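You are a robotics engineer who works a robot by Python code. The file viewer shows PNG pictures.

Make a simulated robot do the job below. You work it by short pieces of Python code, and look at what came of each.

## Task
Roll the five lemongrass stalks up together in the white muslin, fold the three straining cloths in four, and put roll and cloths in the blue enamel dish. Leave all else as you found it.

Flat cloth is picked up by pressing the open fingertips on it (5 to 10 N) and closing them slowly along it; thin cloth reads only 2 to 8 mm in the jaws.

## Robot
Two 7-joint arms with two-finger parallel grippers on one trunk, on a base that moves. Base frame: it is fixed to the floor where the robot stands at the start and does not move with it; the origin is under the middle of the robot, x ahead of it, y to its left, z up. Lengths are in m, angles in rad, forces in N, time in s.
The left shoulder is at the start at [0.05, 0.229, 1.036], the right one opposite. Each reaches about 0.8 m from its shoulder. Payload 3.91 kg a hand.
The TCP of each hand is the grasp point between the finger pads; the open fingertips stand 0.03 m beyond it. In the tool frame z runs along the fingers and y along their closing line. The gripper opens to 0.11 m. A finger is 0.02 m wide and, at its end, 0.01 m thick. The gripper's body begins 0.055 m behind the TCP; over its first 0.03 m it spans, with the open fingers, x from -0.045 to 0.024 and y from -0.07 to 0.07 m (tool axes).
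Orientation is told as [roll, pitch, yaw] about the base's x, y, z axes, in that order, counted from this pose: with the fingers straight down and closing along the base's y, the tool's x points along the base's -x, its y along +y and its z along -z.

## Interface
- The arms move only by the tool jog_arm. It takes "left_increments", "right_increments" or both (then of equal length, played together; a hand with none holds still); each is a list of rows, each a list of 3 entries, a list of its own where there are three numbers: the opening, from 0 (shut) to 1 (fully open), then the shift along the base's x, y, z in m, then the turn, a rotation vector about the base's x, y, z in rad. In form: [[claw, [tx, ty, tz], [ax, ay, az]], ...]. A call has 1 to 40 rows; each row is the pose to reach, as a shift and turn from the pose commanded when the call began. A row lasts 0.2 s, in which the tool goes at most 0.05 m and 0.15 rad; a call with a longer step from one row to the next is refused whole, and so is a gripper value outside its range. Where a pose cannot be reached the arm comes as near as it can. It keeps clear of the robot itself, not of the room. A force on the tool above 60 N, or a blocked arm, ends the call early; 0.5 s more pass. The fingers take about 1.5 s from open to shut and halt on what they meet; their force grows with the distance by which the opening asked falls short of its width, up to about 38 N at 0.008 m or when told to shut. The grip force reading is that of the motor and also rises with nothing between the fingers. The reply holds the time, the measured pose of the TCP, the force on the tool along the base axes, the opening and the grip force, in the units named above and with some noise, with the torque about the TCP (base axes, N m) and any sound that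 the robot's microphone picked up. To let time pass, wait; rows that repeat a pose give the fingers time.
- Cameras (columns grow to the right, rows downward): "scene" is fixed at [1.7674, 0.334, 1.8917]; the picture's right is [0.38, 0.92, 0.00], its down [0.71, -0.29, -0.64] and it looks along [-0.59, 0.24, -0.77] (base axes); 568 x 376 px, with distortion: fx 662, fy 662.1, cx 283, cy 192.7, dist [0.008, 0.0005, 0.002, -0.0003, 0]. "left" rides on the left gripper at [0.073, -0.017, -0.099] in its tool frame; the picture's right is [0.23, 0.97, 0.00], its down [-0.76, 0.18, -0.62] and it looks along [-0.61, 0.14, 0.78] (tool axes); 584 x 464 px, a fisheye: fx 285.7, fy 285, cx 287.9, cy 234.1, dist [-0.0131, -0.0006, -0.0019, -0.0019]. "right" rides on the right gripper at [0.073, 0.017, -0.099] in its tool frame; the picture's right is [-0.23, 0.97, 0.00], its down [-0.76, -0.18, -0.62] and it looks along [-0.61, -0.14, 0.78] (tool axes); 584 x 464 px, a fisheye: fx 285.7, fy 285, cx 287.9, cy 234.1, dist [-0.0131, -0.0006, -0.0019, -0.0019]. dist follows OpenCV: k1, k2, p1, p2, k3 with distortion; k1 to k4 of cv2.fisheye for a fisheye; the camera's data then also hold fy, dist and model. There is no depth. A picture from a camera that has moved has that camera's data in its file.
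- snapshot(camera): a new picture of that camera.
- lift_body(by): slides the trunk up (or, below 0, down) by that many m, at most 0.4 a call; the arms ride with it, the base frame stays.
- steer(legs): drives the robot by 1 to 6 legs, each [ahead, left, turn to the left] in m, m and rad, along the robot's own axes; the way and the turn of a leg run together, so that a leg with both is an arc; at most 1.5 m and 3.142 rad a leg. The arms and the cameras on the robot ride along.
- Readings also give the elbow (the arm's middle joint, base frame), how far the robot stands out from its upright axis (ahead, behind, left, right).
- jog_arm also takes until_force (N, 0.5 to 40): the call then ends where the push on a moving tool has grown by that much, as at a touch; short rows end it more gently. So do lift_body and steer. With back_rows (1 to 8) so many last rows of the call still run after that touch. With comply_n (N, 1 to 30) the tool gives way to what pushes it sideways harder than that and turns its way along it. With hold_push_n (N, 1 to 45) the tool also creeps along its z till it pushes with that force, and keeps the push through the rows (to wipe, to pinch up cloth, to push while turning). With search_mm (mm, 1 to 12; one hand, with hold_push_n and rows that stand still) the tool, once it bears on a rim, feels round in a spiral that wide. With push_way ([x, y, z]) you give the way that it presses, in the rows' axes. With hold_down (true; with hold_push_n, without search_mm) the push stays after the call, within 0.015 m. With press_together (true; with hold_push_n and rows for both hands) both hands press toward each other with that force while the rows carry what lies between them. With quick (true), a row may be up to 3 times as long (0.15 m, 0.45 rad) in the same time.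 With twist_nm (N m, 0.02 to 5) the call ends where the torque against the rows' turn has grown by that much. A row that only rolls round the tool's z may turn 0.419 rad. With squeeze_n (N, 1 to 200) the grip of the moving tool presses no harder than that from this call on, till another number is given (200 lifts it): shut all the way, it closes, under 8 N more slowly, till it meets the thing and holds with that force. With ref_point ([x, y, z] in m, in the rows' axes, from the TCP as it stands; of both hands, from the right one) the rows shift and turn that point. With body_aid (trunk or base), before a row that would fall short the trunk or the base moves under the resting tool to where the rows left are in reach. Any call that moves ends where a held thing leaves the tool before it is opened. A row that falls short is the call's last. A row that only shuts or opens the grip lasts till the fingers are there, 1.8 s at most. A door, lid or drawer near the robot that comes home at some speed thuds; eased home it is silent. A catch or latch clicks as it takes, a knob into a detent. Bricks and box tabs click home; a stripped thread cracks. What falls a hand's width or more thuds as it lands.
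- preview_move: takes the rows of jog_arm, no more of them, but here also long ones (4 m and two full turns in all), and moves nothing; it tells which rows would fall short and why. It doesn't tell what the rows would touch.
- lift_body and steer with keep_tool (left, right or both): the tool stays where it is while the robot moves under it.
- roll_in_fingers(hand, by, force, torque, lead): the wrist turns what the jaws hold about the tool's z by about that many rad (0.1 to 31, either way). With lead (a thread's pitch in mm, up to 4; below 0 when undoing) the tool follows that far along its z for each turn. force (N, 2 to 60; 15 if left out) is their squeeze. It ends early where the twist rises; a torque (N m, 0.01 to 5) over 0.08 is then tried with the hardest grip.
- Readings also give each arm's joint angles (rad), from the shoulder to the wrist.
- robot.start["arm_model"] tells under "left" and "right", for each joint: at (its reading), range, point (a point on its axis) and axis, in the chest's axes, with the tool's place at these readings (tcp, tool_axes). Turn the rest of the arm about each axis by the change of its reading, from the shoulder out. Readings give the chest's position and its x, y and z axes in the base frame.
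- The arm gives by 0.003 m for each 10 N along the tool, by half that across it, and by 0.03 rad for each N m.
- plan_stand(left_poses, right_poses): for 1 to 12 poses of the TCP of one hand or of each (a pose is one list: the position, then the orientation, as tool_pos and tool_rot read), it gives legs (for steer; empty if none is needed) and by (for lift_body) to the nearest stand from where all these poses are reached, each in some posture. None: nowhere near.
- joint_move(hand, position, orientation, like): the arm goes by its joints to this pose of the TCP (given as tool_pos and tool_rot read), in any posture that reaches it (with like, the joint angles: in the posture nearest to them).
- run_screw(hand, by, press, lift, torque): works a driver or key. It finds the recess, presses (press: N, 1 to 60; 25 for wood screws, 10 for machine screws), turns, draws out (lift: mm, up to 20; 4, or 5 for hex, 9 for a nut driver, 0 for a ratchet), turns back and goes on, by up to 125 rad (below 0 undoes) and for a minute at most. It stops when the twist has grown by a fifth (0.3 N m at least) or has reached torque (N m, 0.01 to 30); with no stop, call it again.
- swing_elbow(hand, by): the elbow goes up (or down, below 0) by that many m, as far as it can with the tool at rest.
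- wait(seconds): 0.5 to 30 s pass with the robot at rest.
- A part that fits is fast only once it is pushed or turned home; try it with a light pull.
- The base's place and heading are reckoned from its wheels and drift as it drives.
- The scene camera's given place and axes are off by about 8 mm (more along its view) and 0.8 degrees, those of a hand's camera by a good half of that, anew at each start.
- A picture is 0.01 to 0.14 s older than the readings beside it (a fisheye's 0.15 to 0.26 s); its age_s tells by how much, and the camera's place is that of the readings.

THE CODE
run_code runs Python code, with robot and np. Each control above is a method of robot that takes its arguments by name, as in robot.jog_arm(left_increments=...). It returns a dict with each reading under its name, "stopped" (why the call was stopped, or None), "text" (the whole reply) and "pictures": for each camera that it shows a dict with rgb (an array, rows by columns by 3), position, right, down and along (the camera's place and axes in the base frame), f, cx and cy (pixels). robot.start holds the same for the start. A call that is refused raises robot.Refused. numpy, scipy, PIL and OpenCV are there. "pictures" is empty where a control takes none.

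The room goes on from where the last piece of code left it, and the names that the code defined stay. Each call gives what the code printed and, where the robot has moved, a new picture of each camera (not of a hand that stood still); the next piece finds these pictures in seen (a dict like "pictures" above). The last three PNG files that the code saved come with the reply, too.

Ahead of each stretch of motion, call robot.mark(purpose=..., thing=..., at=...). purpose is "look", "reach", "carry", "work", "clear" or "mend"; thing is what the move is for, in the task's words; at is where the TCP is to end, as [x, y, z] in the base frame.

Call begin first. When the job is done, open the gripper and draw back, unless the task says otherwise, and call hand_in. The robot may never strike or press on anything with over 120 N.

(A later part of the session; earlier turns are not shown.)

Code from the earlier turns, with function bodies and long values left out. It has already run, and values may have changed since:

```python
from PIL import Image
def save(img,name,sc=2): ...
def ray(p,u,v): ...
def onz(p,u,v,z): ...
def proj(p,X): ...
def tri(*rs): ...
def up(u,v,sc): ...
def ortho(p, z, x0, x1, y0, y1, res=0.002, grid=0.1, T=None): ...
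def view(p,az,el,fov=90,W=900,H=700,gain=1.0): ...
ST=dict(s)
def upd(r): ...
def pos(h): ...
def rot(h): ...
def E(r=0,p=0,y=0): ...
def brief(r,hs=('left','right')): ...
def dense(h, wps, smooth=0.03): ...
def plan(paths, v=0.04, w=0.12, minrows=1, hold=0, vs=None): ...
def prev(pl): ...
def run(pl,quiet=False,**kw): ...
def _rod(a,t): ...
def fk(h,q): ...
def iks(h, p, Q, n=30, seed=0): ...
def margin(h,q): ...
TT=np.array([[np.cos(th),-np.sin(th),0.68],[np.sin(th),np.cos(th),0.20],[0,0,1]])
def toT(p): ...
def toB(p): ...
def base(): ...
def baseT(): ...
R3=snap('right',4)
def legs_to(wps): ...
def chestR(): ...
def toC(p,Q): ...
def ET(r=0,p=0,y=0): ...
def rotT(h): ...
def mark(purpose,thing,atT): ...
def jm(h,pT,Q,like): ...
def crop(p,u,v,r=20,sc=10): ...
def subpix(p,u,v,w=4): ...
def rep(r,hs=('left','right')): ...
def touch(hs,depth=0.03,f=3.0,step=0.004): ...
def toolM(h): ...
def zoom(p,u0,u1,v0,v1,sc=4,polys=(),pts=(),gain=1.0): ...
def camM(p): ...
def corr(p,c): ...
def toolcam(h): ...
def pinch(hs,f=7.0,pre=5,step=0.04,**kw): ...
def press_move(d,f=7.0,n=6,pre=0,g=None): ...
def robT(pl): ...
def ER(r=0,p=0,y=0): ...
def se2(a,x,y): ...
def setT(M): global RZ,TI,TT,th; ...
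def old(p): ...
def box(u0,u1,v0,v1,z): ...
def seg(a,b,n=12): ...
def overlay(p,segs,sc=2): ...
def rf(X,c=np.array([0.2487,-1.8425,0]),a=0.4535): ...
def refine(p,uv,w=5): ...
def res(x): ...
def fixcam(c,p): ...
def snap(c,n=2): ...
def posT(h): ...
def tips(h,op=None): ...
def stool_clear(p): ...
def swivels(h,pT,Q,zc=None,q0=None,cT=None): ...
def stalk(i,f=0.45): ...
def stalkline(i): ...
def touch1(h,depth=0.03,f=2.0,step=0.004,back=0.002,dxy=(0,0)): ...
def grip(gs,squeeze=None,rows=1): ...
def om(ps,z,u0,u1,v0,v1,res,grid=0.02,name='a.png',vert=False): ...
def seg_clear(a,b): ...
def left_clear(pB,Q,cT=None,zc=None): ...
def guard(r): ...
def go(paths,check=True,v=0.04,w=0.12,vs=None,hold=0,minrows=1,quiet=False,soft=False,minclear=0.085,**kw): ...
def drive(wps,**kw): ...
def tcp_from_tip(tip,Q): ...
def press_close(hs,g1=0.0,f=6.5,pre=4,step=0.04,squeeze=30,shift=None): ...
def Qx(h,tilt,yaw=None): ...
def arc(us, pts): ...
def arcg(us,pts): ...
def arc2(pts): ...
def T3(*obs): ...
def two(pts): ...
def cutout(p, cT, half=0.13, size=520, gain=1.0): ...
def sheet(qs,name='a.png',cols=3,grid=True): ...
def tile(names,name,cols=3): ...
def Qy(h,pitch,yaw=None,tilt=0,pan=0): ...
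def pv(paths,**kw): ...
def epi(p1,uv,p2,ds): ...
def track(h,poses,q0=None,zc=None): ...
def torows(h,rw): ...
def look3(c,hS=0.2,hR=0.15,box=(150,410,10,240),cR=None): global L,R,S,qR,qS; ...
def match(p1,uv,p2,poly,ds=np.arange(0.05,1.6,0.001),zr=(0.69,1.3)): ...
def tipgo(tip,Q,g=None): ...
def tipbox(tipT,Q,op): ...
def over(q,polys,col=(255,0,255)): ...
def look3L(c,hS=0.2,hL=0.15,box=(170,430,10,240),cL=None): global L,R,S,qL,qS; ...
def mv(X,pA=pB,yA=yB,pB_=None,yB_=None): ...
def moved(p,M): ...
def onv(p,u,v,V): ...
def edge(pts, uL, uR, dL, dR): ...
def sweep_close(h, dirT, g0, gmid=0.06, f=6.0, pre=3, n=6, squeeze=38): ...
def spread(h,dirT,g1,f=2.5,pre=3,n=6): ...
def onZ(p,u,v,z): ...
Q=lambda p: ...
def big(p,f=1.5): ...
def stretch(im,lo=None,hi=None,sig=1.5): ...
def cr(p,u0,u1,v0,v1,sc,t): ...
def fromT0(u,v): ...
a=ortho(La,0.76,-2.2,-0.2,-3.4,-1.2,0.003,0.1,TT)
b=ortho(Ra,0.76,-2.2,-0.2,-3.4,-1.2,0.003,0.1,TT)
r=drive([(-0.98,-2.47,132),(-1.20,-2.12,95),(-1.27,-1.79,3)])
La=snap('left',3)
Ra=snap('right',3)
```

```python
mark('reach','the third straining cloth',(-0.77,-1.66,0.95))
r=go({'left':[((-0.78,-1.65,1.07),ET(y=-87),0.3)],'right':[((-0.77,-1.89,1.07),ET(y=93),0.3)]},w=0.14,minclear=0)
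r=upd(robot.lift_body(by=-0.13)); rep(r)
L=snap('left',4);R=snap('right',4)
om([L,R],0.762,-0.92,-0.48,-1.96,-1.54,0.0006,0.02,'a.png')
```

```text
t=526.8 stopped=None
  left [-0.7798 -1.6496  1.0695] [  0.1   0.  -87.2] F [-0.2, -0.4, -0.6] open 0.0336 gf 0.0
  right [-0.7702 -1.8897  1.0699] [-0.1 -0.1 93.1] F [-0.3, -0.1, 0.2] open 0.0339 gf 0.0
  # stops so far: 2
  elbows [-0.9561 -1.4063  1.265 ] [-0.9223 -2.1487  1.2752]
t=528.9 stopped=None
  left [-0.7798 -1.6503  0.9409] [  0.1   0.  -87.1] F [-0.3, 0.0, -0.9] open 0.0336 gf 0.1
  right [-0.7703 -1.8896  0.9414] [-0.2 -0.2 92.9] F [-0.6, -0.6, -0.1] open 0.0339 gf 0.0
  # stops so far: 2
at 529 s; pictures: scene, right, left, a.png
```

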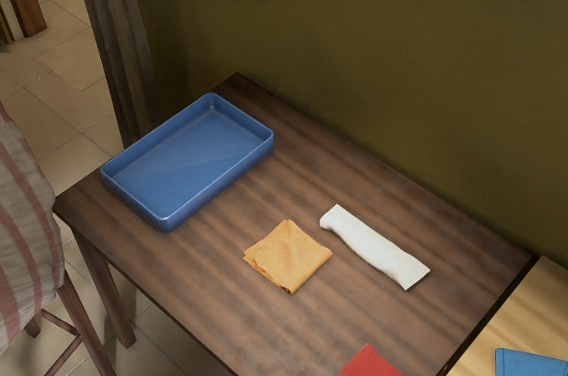

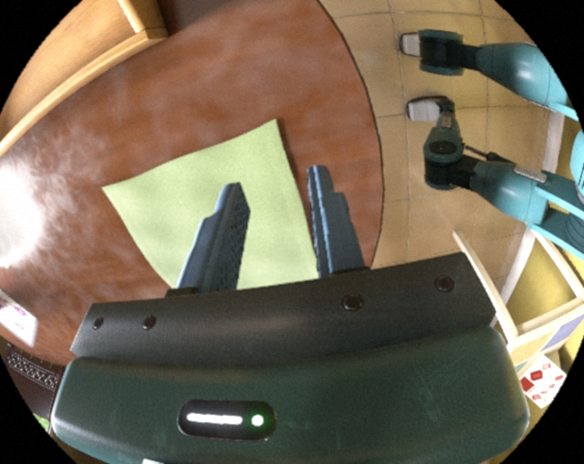

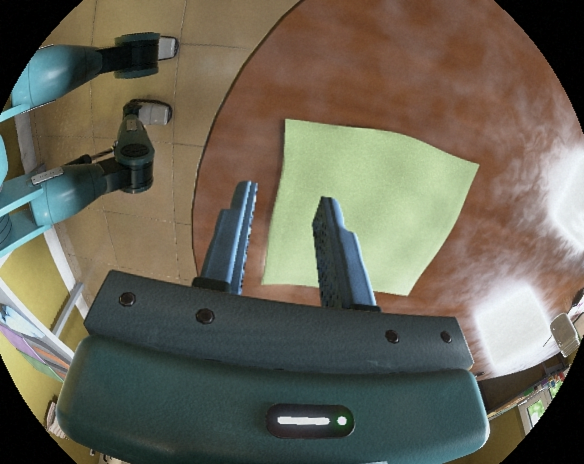

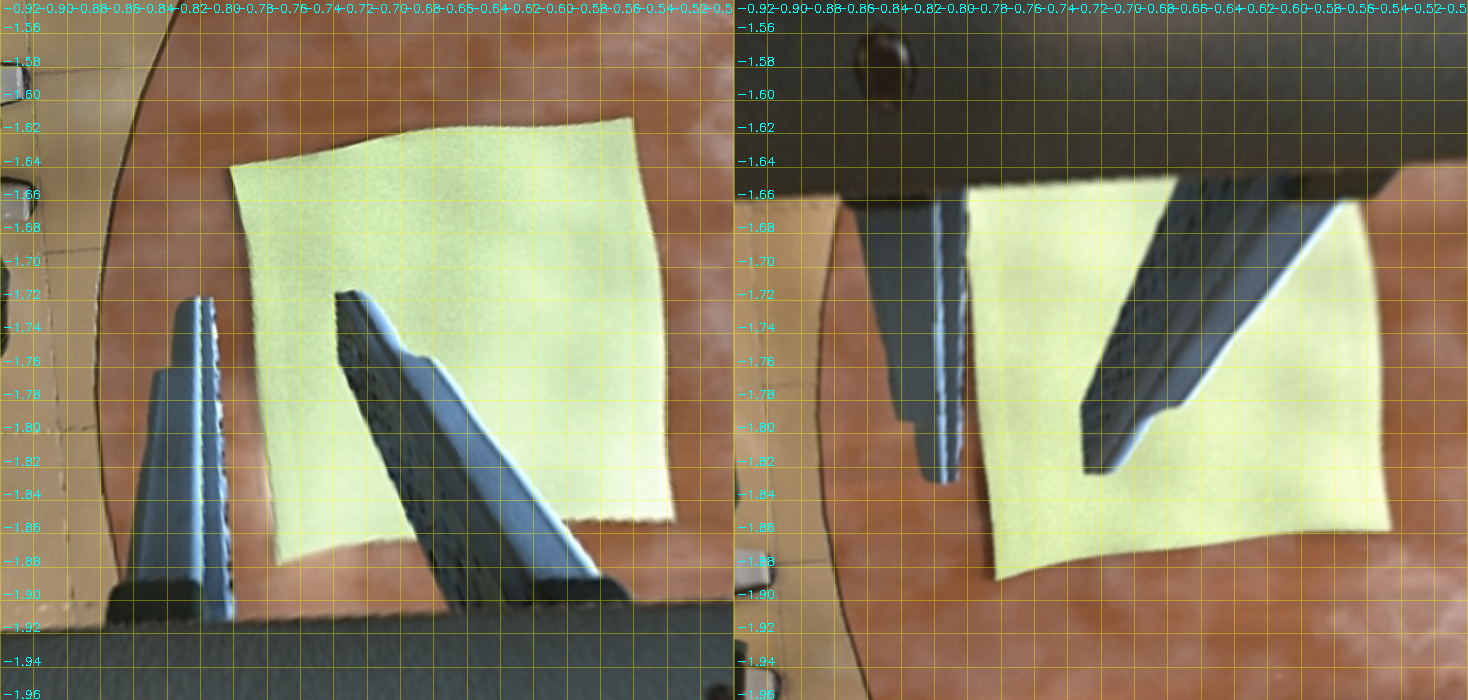

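```python
mark('reach','the third straining cloth',(-0.763,-1.657,0.793))
r=go({'left':[((-0.763,-1.657,0.83),ET(y=-83),0.3),((-0.763,-1.657,0.7975),None,0.3)],'right':[((-0.750,-1.866,0.827),ET(y=96),0.3),((-0.750,-1.866,0.7945),None,0.3)]},vs=[0.04,0.015],minclear=0)
Lg0=snap('left',3);Rg0=snap('right',3)
r=press_close(['left','right'],pre=4,step=0.04,squeeze=38)
Lg1=snap('left',3);Rg1=snap('right',3)
Image.fromarray(np.vstack([np.hstack([zoom(a,200,400,120,270,4),zoom(b,170,370,110,260,4)]) for a,b in((Lg0,Rg0),(Lg1,Rg1))])).save('a.png')
```

```text
t=530.7 stopped=None
  left [-0.763  -1.6563  0.7966] [ -0.1   0.  -82.9] F [-0.4, 0.0, -0.8] open 0.0336 gf 0.1
  right [-0.7494 -1.866   0.7931] [ 0.3  0.2 95.9] F [-0.4, -0.3, 0.1] open 0.0339 gf 0.0
  # stops so far: 2
  elbows [-0.9519 -1.4374  1.0679] [-0.9128 -2.0976  1.0729]
t=535.3 stopped=None
  left [-0.7604 -1.6563  0.7927] [  0.6  -0.  -83. ] F [3.3, 3.2, 5.2] open 0.0 gf 28.3
  right [-0.7483 -1.8658  0.7899] [-0.3  0.1 96. ] F [0.9, 0.0, 7.9] open 0.0 gf 29.3
  # stops so far: 2
at 535 s; pictures: scene, right, left, a.png
```

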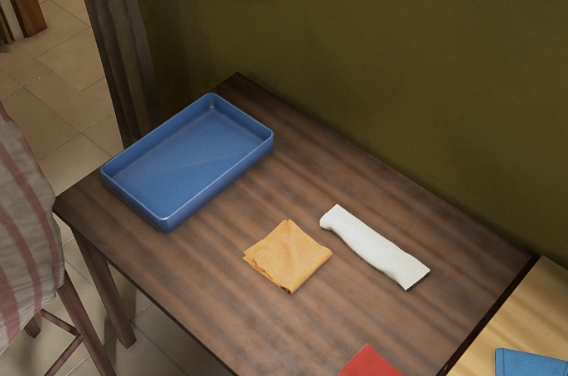

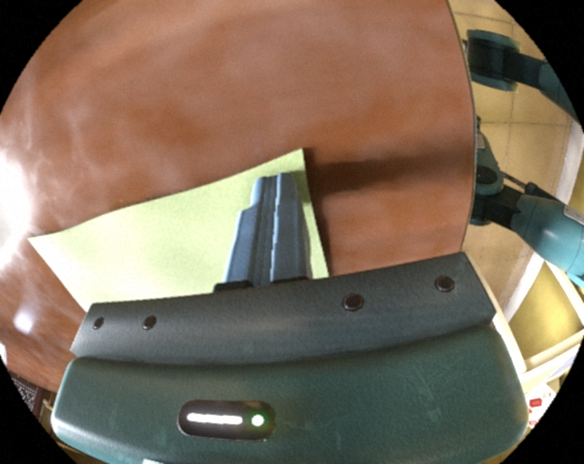

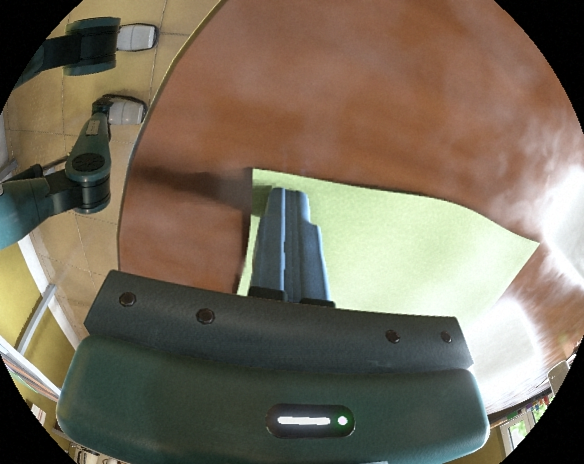

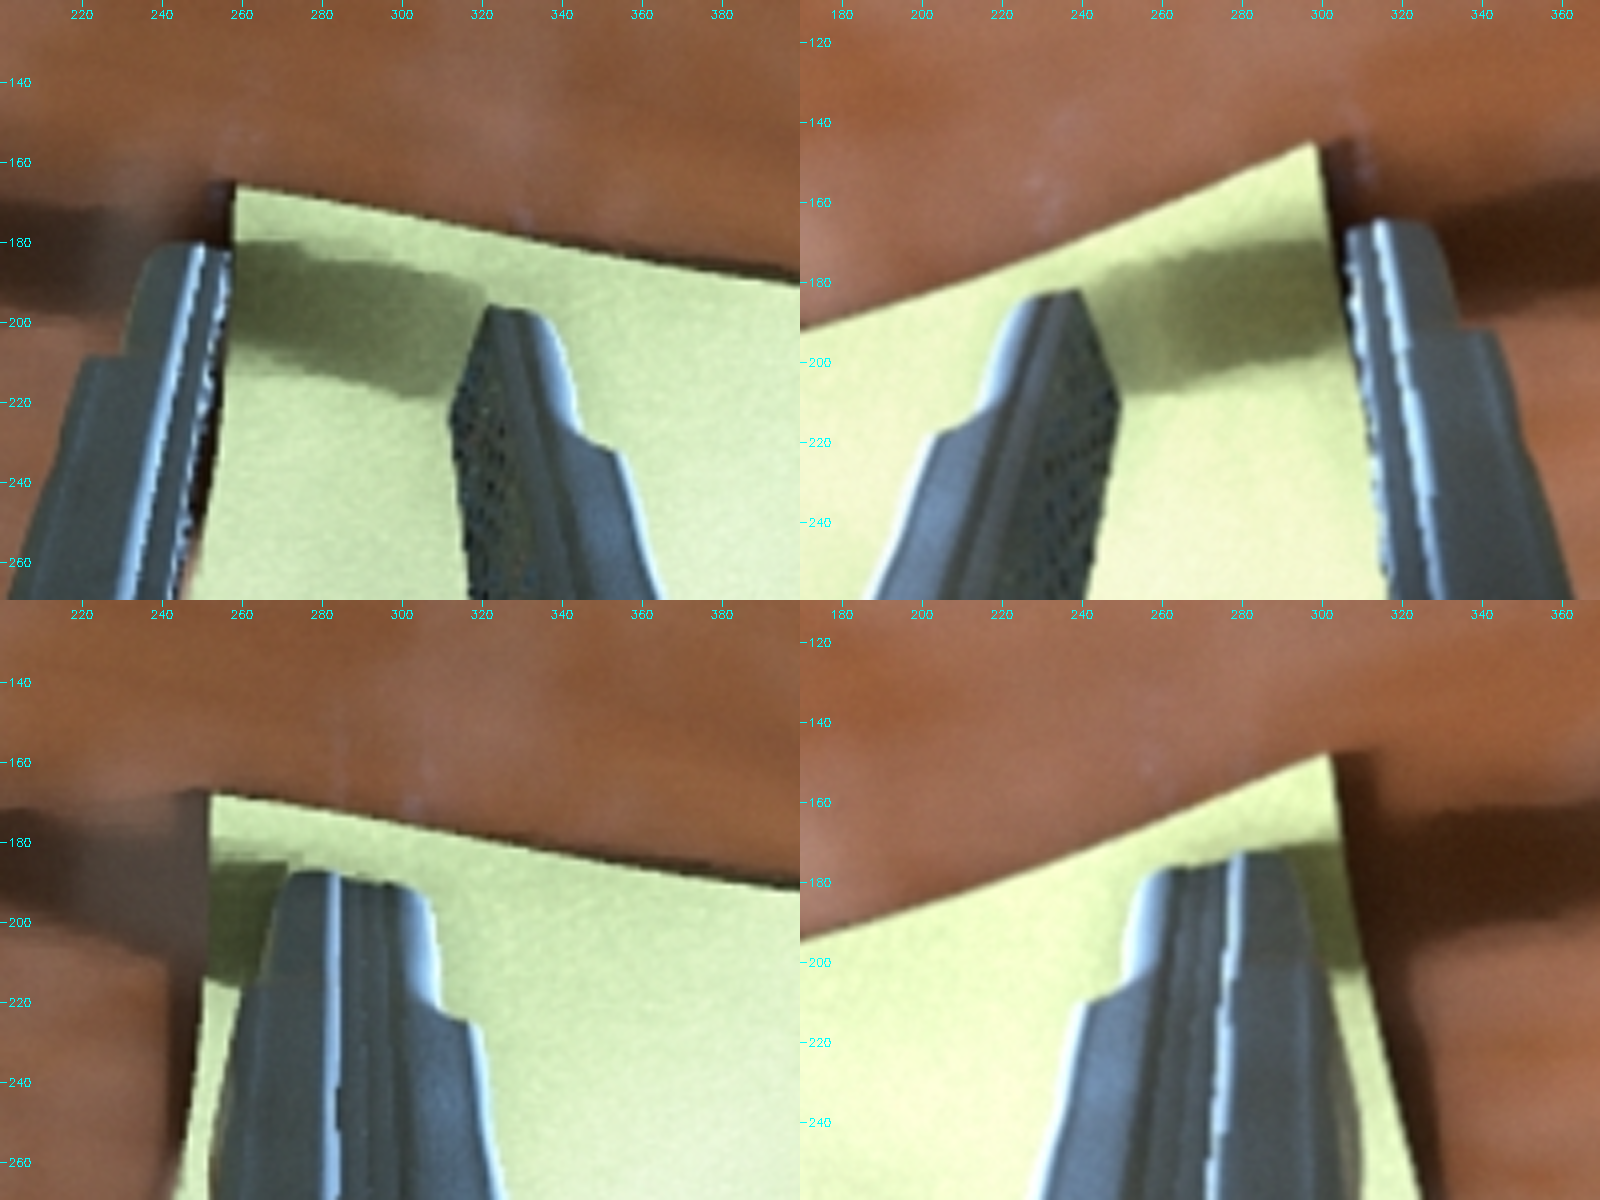

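```python
mark('mend','the third straining cloth',(-0.783,-1.862,0.787))
r=go({'left':[(posT('left')+[-0.002,0,0.012],None,0.15),(posT('left')+[-0.004,0,0.03],None,0.3)],'right':[((-0.760,-1.865,0.799),None,0.0),((-0.783,-1.862,0.795),None,0.0)]},v=0.015,minclear=0,check=False)
r=upd(robot.jog_arm(right_increments=[[0.0,[0,0,0],[0,0,0]]]*7,hold_push_n=6.5)); rep(r,['right'])
Rg2=snap('right',3)
Image.fromarray(np.hstack([zoom(Rg1,210,350,130,240,6),zoom(Rg2,210,350,130,240,6)])).save('a.png')
```

```text
t=536.5 stopped=None
  left [-0.7671 -1.6564  0.8186] [  0.1   0.2 -83. ] F [-0.4, 0.1, -1.0] open 0.0325 gf 0.1
  right [-0.7848 -1.8632  0.7912] [ 0.  -0.1 95.9] F [-0.4, -0.4, 0.5] open 0.0 gf 28.8
  # stops so far: 2
  elbows [-0.9525 -1.4302  1.077 ] [-0.9197 -2.1157  1.0711]
t=538.1 stopped=None
  right [-0.7842 -1.8622  0.7897] [-0.1  0.  95.9] F [-0.1, -0.4, 5.9] open 0.0 gf 29.7
  # stops so far: 2
at 538 s; pictures: scene, right, left, a.png
```

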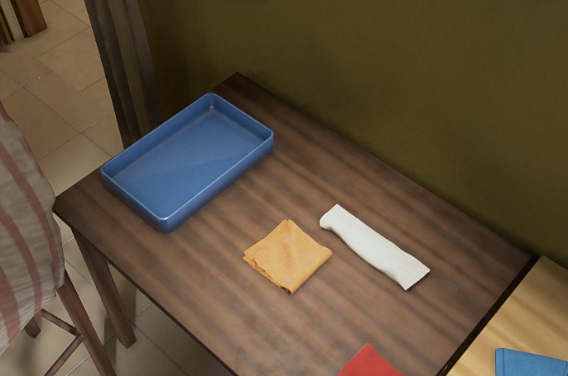

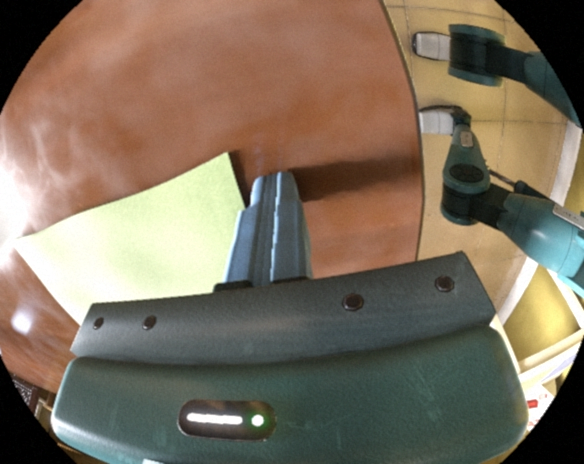

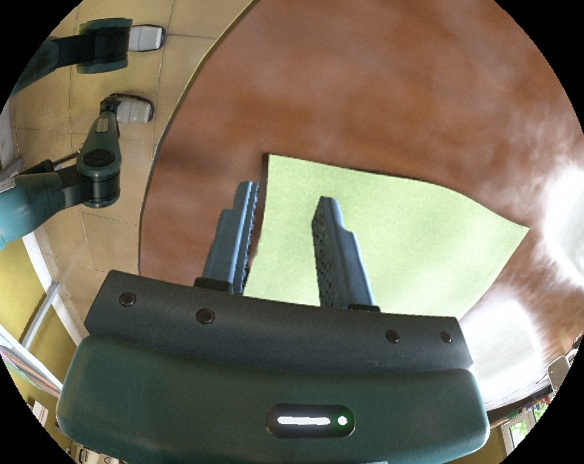

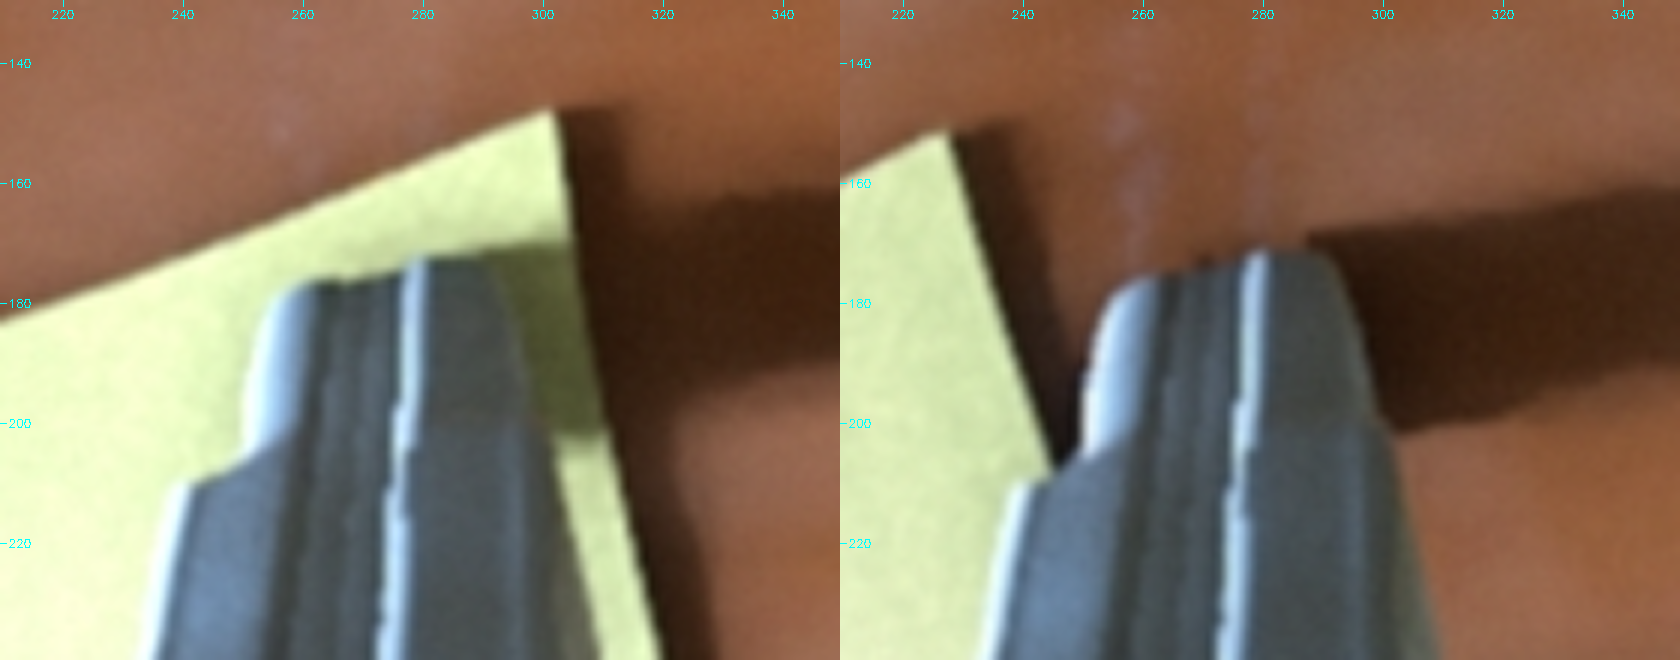

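```python
c=toT(R3['position']); print(c)
a=ortho(R3,0.75,-2.3,-1.0,-0.9,0.6,0.0015,0.1,TT)
Image.fromarray(a).save('a.png')
L=snap('left',4);R=snap('right',4)
Image.fromarray(np.vstack([view(L,-110,-25,110,1400,560,1.0),view(R,110,-25,110,1400,560,1.0)])).save('b.png')
```

```text
[-0.8621  0.0017  1.3335]
at 538 s; pictures: a.png, b.png
```

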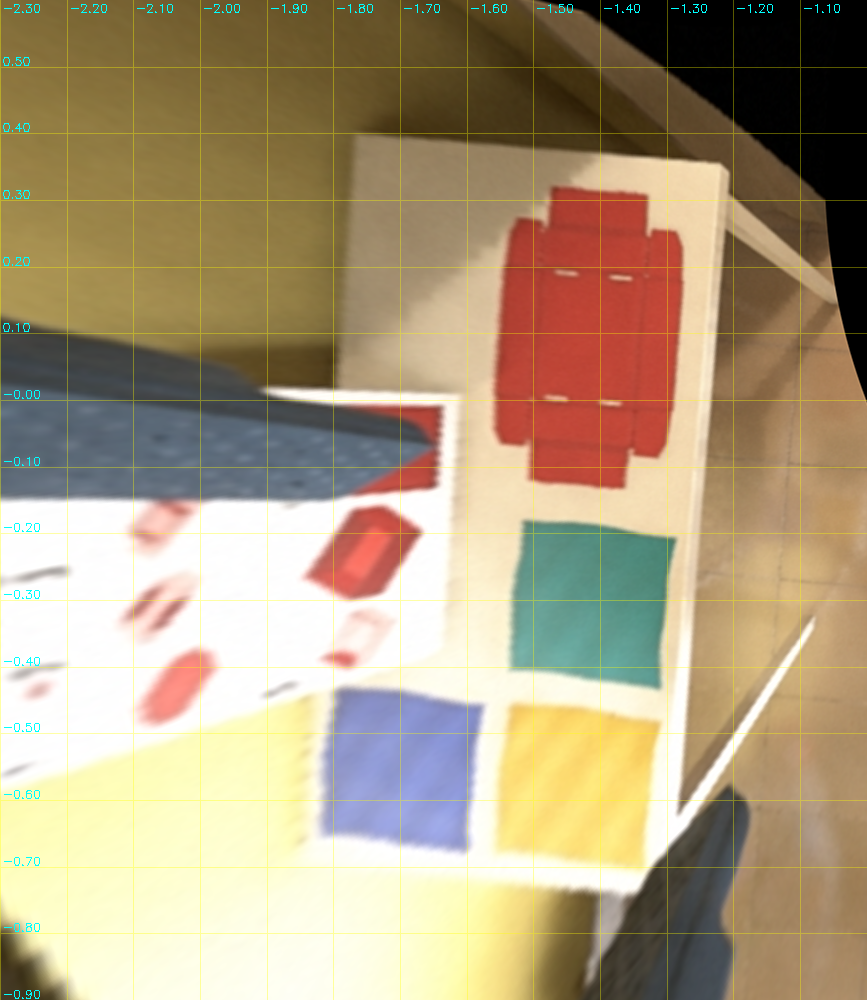

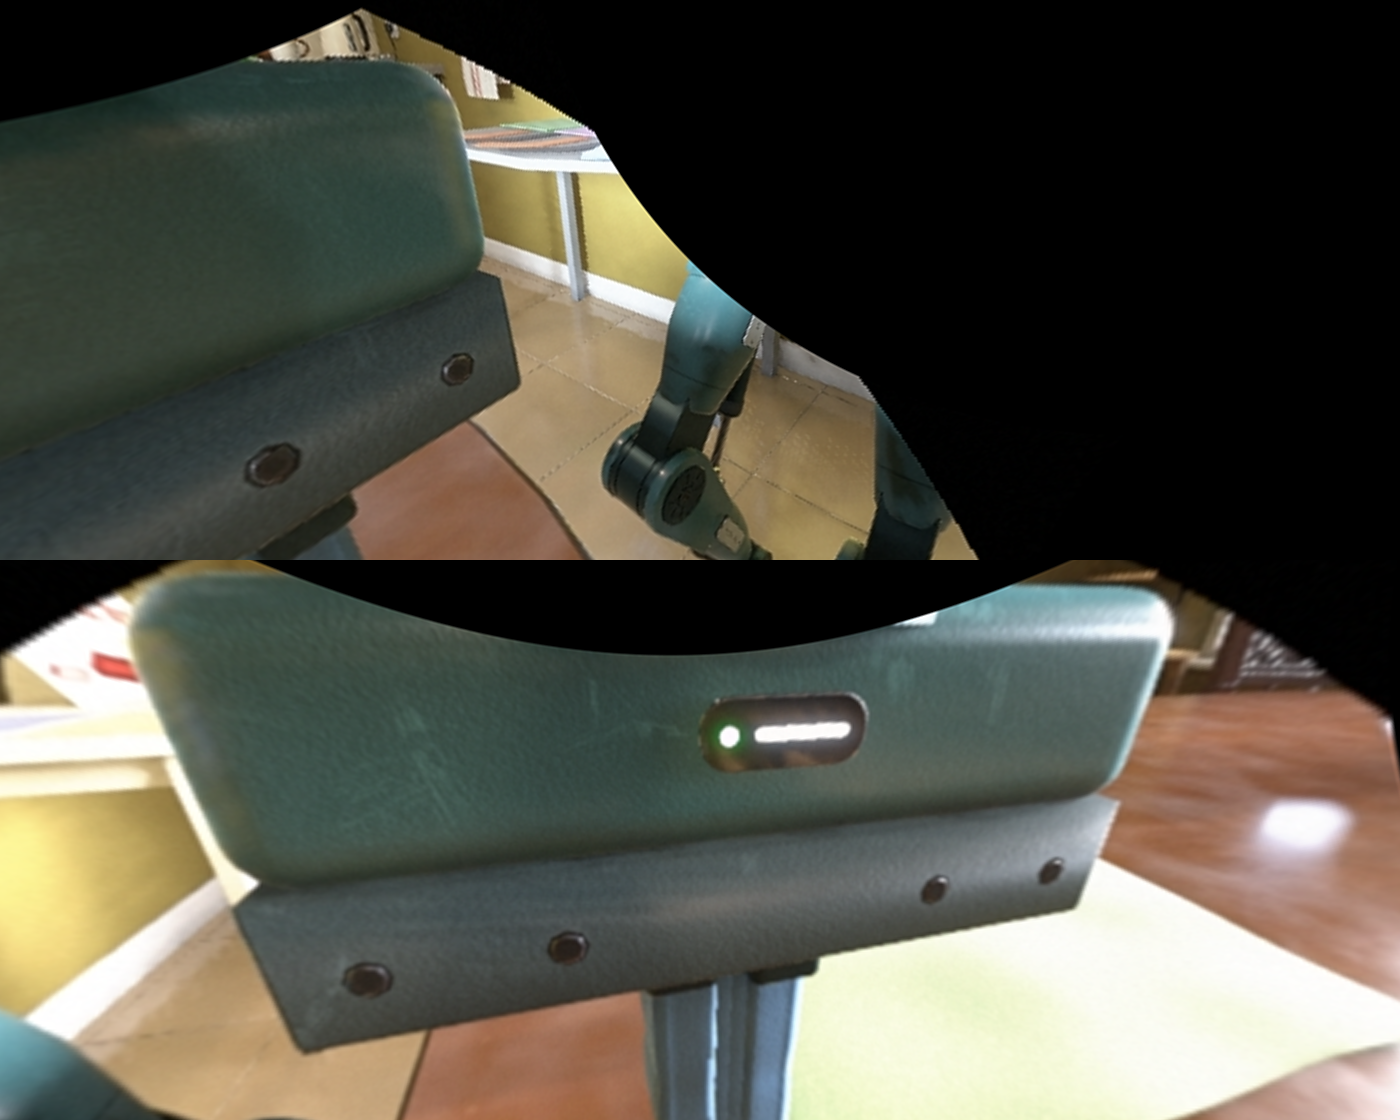

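```python
mark('clear','the green cloth',(-0.82,-1.9,1.08))
r=go({'left':[(robT([0.47,0.12,0.93]),ER(0,-8,-55),0.4),(robT([0.42,0.13,1.08]),ER(0,-33,12),0.6)],'right':[(robT([0.46,-0.12,0.91]),ER(0,0,60),0.0),(robT([0.40,-0.26,1.03]),ER(0,0,0),0.0)]},w=0.14,minclear=0)
mark('look','the third straining cloth',(-1.55,-2.4,1.03))
r=drive([(-1.24,-2.03,-98)])
L=snap('left',3);R=snap('right',3)
om([L,R],0.76,-2.0,-1.25,-2.8,-2.1,0.001,0.05,'a.png')
```

```text
t=541.4 stopped=None
  left [-0.8506 -1.6366  1.0806] [ -0.7 -33.2  15.6] F [-0.3, 0.1, -1.4] open 0.065 gf 0.0
  right [-0.8503 -2.0265  1.0273] [0.2 0.2 3.2] F [-0.3, 0.0, 0.6] open 0.0 gf 28.9
  # stops so far: 2
  elbows [-0.9872 -1.3669  1.1961] [-1.0225 -2.268   1.1689]
legs [[0.222, -0.167, -1.763]]
t=546.2 stopped=None
  left [ 0.6778 -2.5661  1.0801] [ -0.6 -33.2 -56.2] F [0.1, 0.4, -0.9] open 0.065 gf 0.1 elb [0.8899, -2.3509, 1.195]
  right [ 0.3063 -2.6945  1.0248] [  0.3   0.1 -68.4] F [0.0, 0.6, 0.3] open 0.0 gf 29.0 elb [0.0238, -2.601, 1.1681]
  # stops so far: 2
  # cut short: leg 1
base (array([-1.2479, -2.0313]), np.float64(-98.22682275423803)) [0.45, 0.3, 0.47, 0.55]
at 546 s; pictures: scene, right, left, a.png
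```

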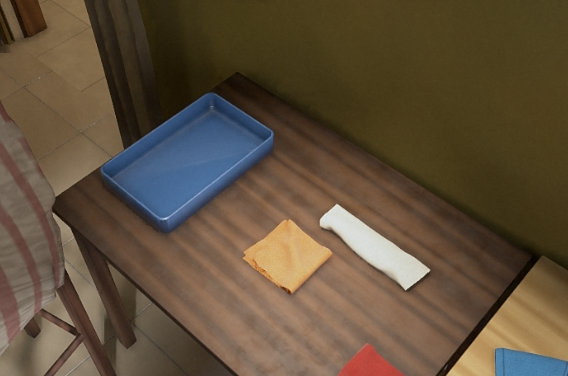

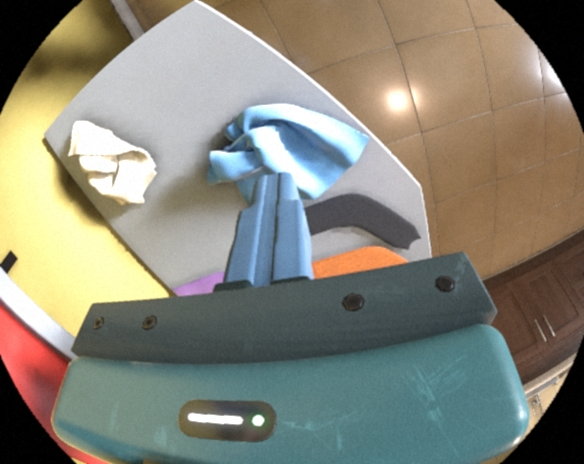

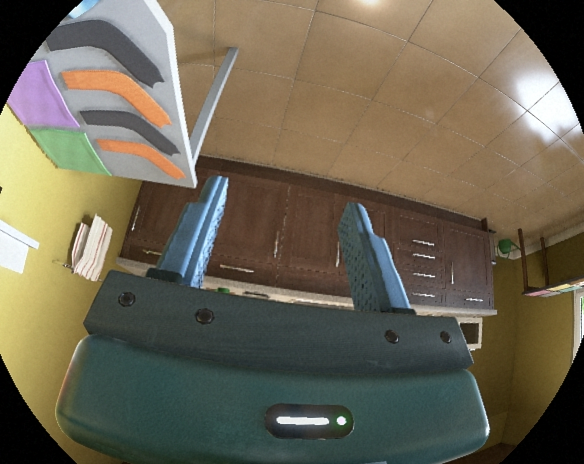

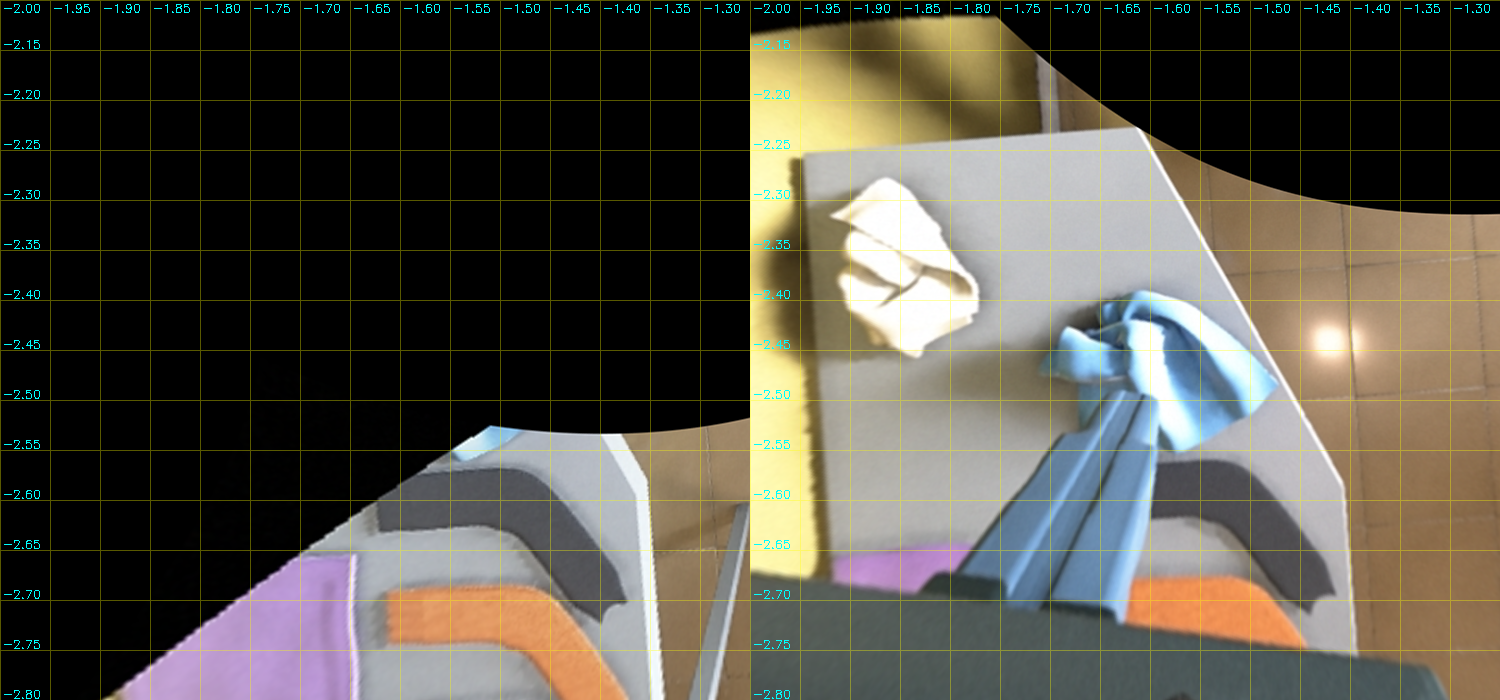

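```python
Xs=[]
for a,b in [((-1.375,-2.700),(-1.415,-2.695)),((-1.400,-2.722),(-1.440,-2.712)),((-1.353,-2.582),(-1.407,-2.585))]:
    pa=proj(L,toB([*a,0.76]));pb=proj(R,toB([*b,0.76])); X_,e_=tri(ray(L,*pa),ray(R,*pb)); print(toT(X_),e_); Xs.append(toT(X_))
zg=float(np.median([x[2] for x in Xs])); print(zg)
tg=toT(onz(R,275,135,zg+0.045)); print(tg)
Rb0=R
mark('look','the third straining cloth',(tg[0],tg[1],zg+0.05))
r=go({'right':[((tg[0],tg[1],zg+0.125),None,0.0)]},v=0.045,minclear=0)
Rb1=snap('right',3)
r=touch1('right',depth=0.07,f=2.5,step=0.01,back=0)
Rb2=snap('right',3)
Image.fromarray(np.hstack([zoom(p,120,440,20,280,3) for p in(Rb1,Rb2)])).save('a.png')
```

```text
[-1.3987 -2.7466  0.7108] [0.0013408536879151315, 0.0013408536879149697]
[-1.4267 -2.7695  0.7102] [0.0032672397187744695, 0.0032672397187738394]
[-1.3835 -2.6306  0.6911] [0.0026453114750514778, 0.00264531147505156]
0.7101943275501377
[-1.5921 -2.4407  0.7552]
t=547.8 stopped=None
  right [-1.5921 -2.4409  0.8346] [  0.    0.1 -97.5] F [-0.1, 0.8, 0.2] open 0.0 gf 29.6
  # stops so far: 2
  elbows [-0.8819 -2.3834  1.195 ] [-1.7458 -2.2004  1.1019]
t=551.0 stopped=None
  right [-1.592  -2.44    0.7652] [ -0.1   0.  -97.4] F [-0.3, 0.6, 0.5] open 0.0 gf 29.6
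  # stops so far: 2
at 551 s; pictures: scene, right, a.png
```

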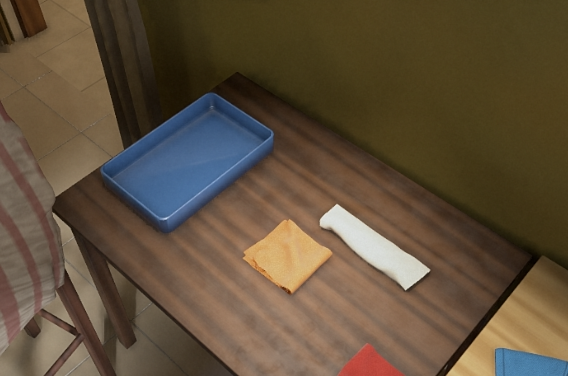

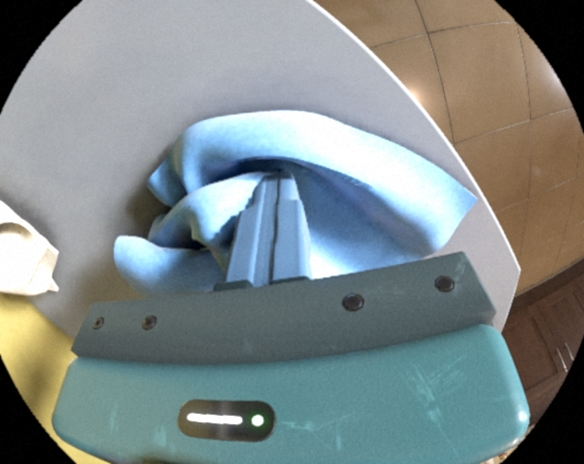

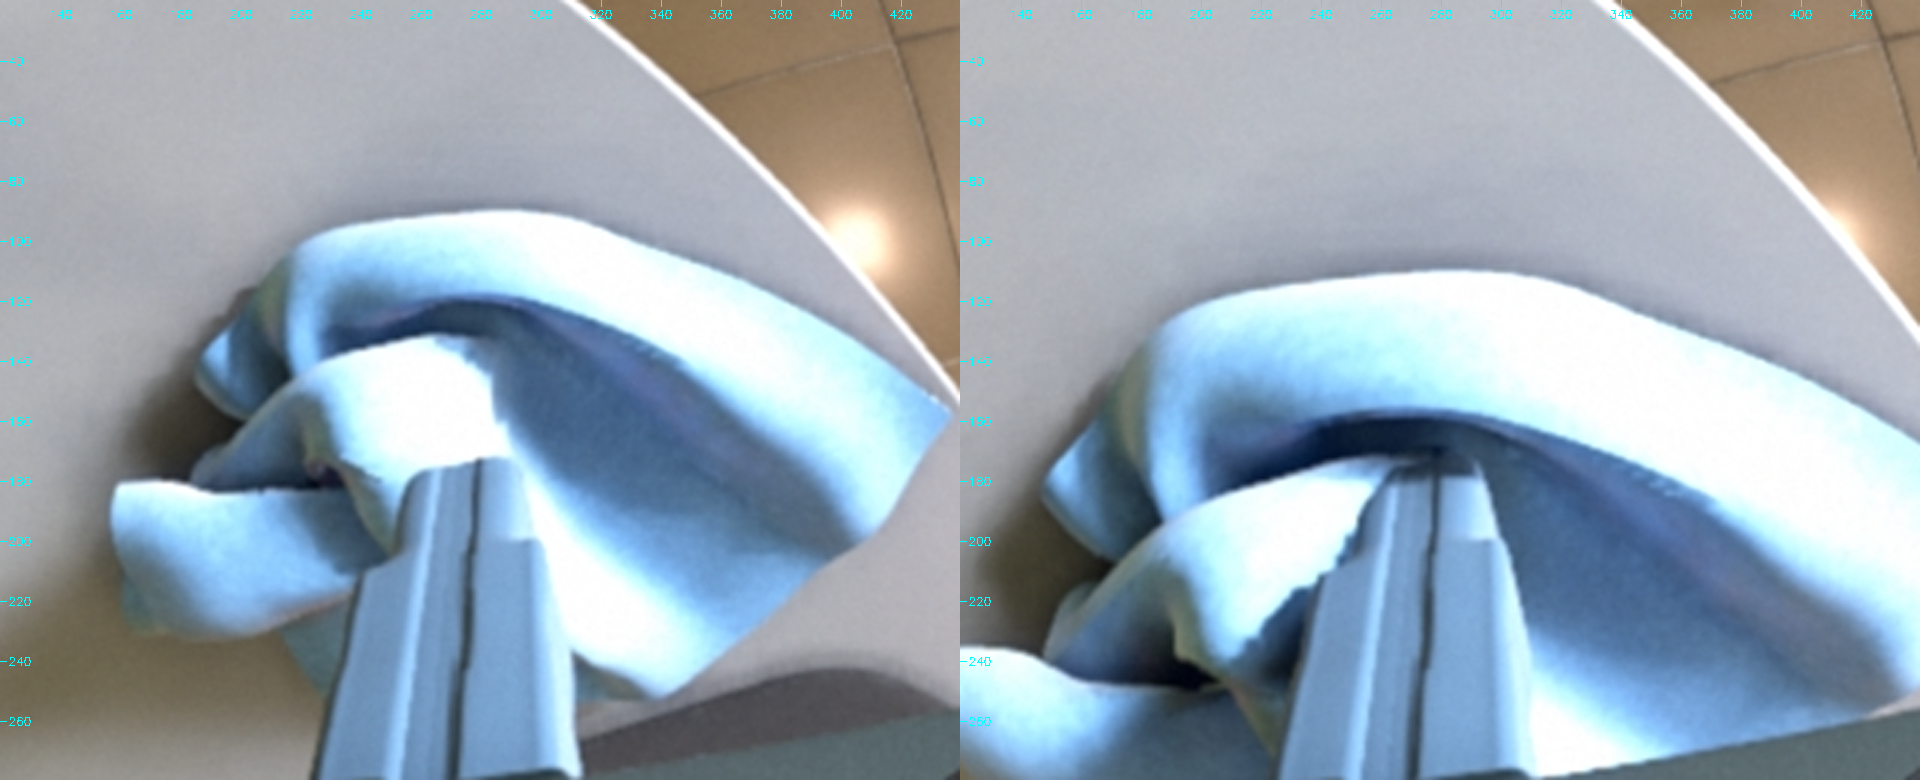

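```python
for nm,a,b in [('ridge kink',(222,162),(192,232)),('tipL',(185,143),(148,183)),('corner',(436,156),(476,198)),('fold',(165,181),(122,236))]:
    X_,e_=tri(ray(Rb1,*a),ray(Rb2,*b)); print(nm,toT(X_),e_)
Image.fromarray(np.hstack([zoom(p,225,325,150,240,8) for p in(Rb1,Rb2)])).save('a.png')
```

```text
ridge kink [-1.6251 -2.4273  0.7695] [7.033188387458237e-05, 7.033188387425704e-05]
tipL [-1.6655 -2.4141  0.7216] [0.0015230621280604073, 0.0015230621280606484]
corner [-1.4675 -2.4983  0.7155] [0.0006028034224041351, 0.0006028034224054049]
fold [-1.6831 -2.4282  0.7492] [0.002047785013601319, 0.0020477850136011704]
at 551 s; pictures: a.png
```

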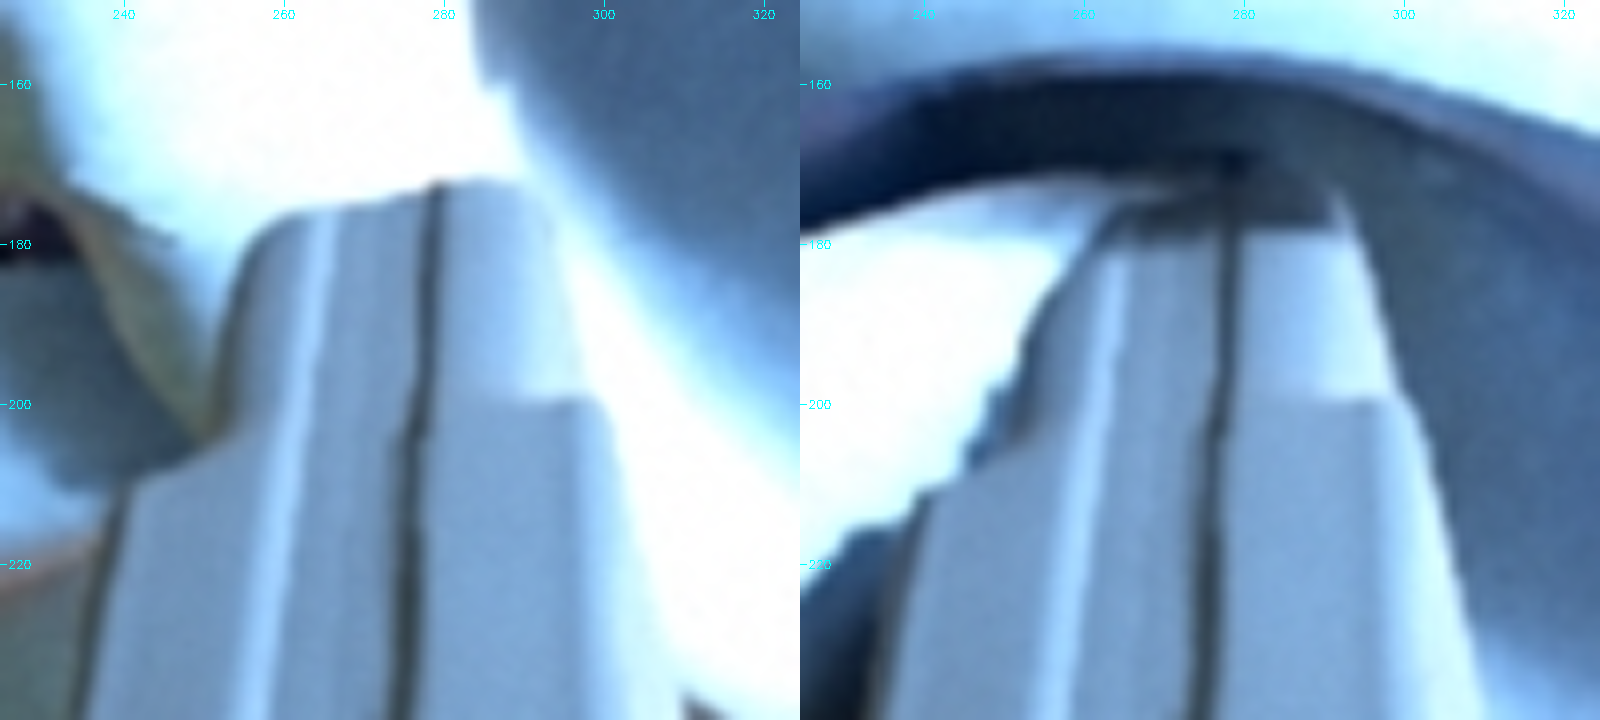

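```python
r=go({'right':[((-1.612,-2.436,0.766),None,0.0)]},v=0.01,minclear=0,until_force=3,soft=True)
Rb3=snap('right',3)
Image.fromarray(np.hstack([zoom(p,120,440,60,300,3) for p in(Rb2,Rb3)])).save('a.png')
```

```text
t=552.5 stopped=None
  right [-1.6123 -2.4363  0.7663] [ -0.1   0.  -97.5] F [-0.1, 0.4, 0.0] open 0.0 gf 30.4
  # stops so far: 2
  elbows [-0.8819 -2.3834  1.195 ] [-1.7409 -2.1997  1.078 ]
at 552 s; pictures: scene, right, a.png
```

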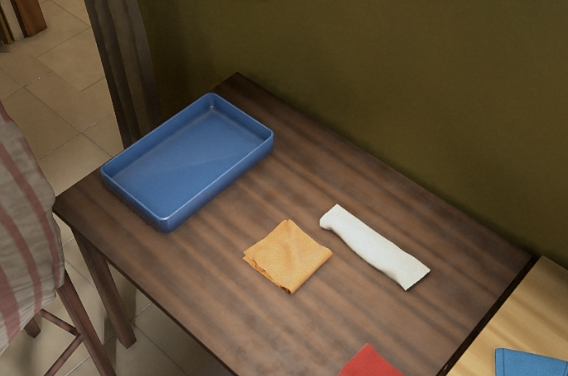

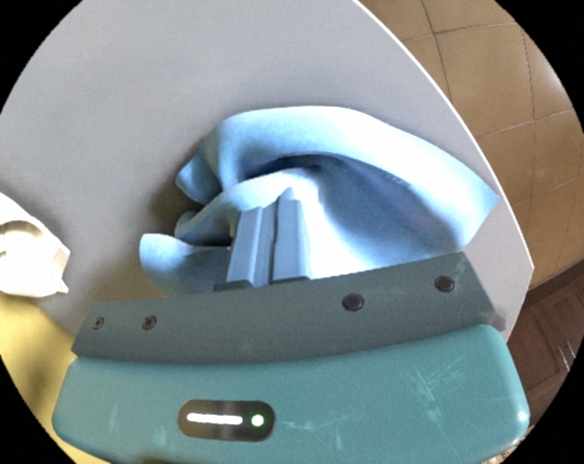

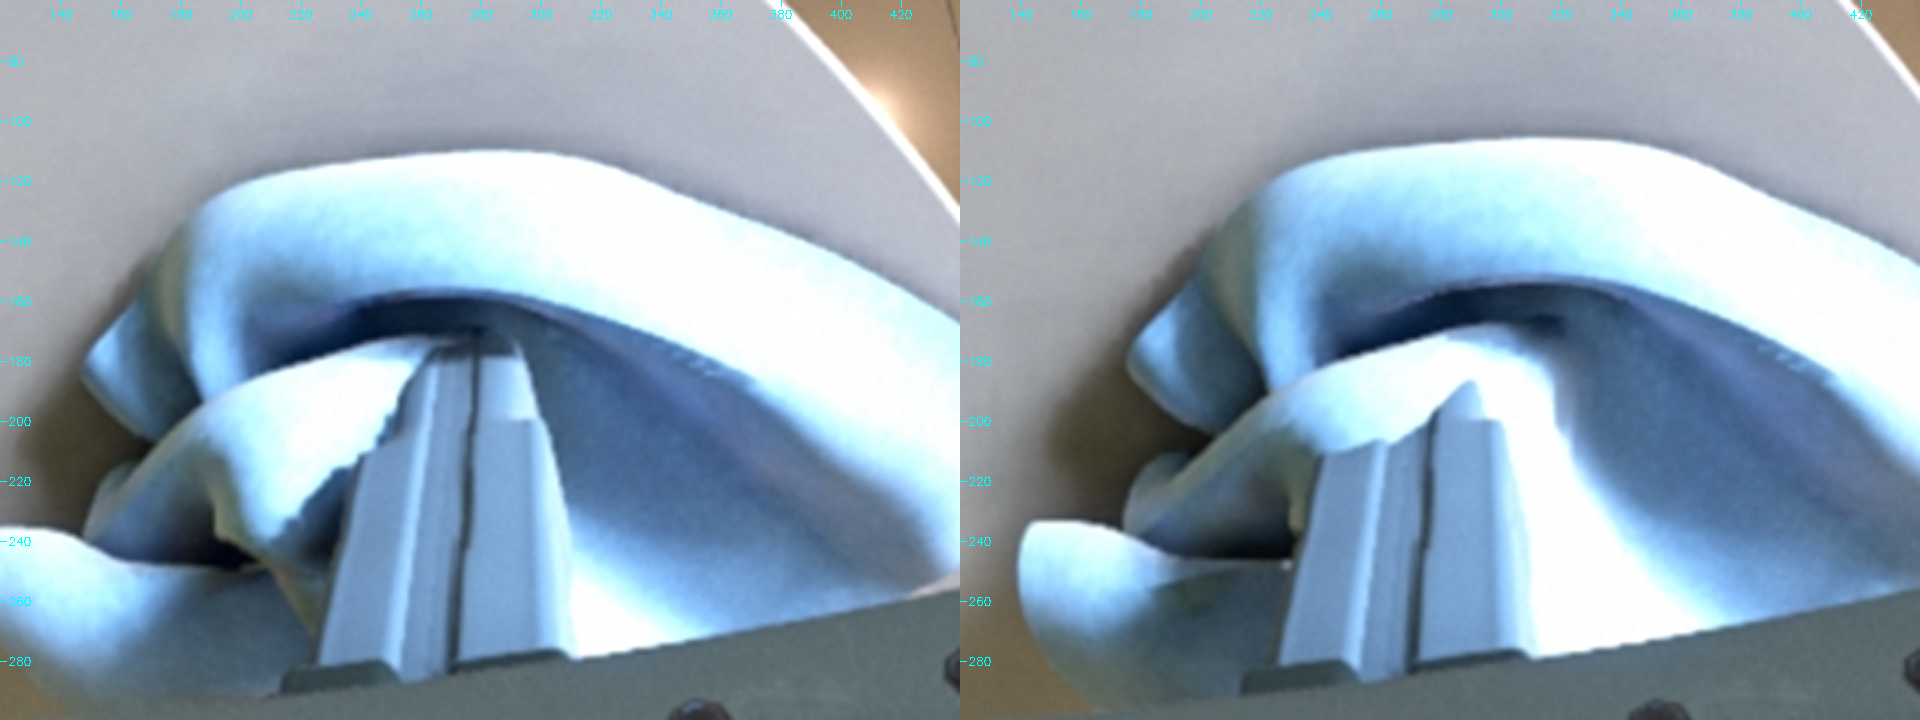

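```python
mark('clear','the blue cloth',robT([0.42,-0.18,1.08]))
r=go({'right':[((-1.60,-2.436,0.85),None,0.2),(robT([0.42,-0.18,1.08]),ER(0,-33,-20),0.6)]},v=0.045,w=0.14,minclear=0)
r=upd(robot.lift_body(by=0.12)); print(ST['chest position'],r['stands out'])
mark('reach','the third straining cloth',(1.5,-0.9,1.2))
r=drive([(-1.0,-2.46,-50),(-0.42,-2.79,-8),(0.62,-2.73,18)])
La=snap('left',3);Ra=snap('right',3)
a=ortho(La,0.76,0,2.4,-3.2,-0.8,0.0036,0.25,TT);b=ortho(Ra,0.72,0.6,3.0,-4.2,-1.8,0.0036,0.25,TT)
Image.fromarray(np.hstack([a,b])).save('a.png')
```

```text
t=554.7 stopped=None
  right [-1.4867 -2.4206  1.0797] [   0.5  -33.1 -118.7] F [-0.1, 0.6, -0.5] open 0.0658 gf 0.1
  # stops so far: 2
  elbows [-0.8819 -2.3834  1.195 ] [-1.7169 -2.239   1.1979]
[0.401, -2.2215, 1.2655] [0.46, 0.3, 0.47, 0.5]
legs [[0.495, 0.125, 0.844], [0.682, -0.008, 0.733], [1.05, -0.031, 0.454]]
t=568.0 stopped=None
  left [ 2.5557 -1.5146  1.1996] [ -0.6 -33.1  59.9] F [-0.4, 0.5, -1.1] open 0.065 gf 0.1 elb [2.269, -1.419, 1.315]
  right [ 2.7854 -1.7268  1.1978] [  0.3 -33.   26.8] F [-1.0, -0.1, 0.6] open 0.0658 gf 0.1 elb [2.875, -2.012, 1.3188]
  # stops so far: 2
base (array([ 0.6187, -2.7294]), np.float64(17.854426539266747)) [0.46, 0.3, 0.47, 0.5]
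at 568 s; pictures: scene, right, left, a.png
```

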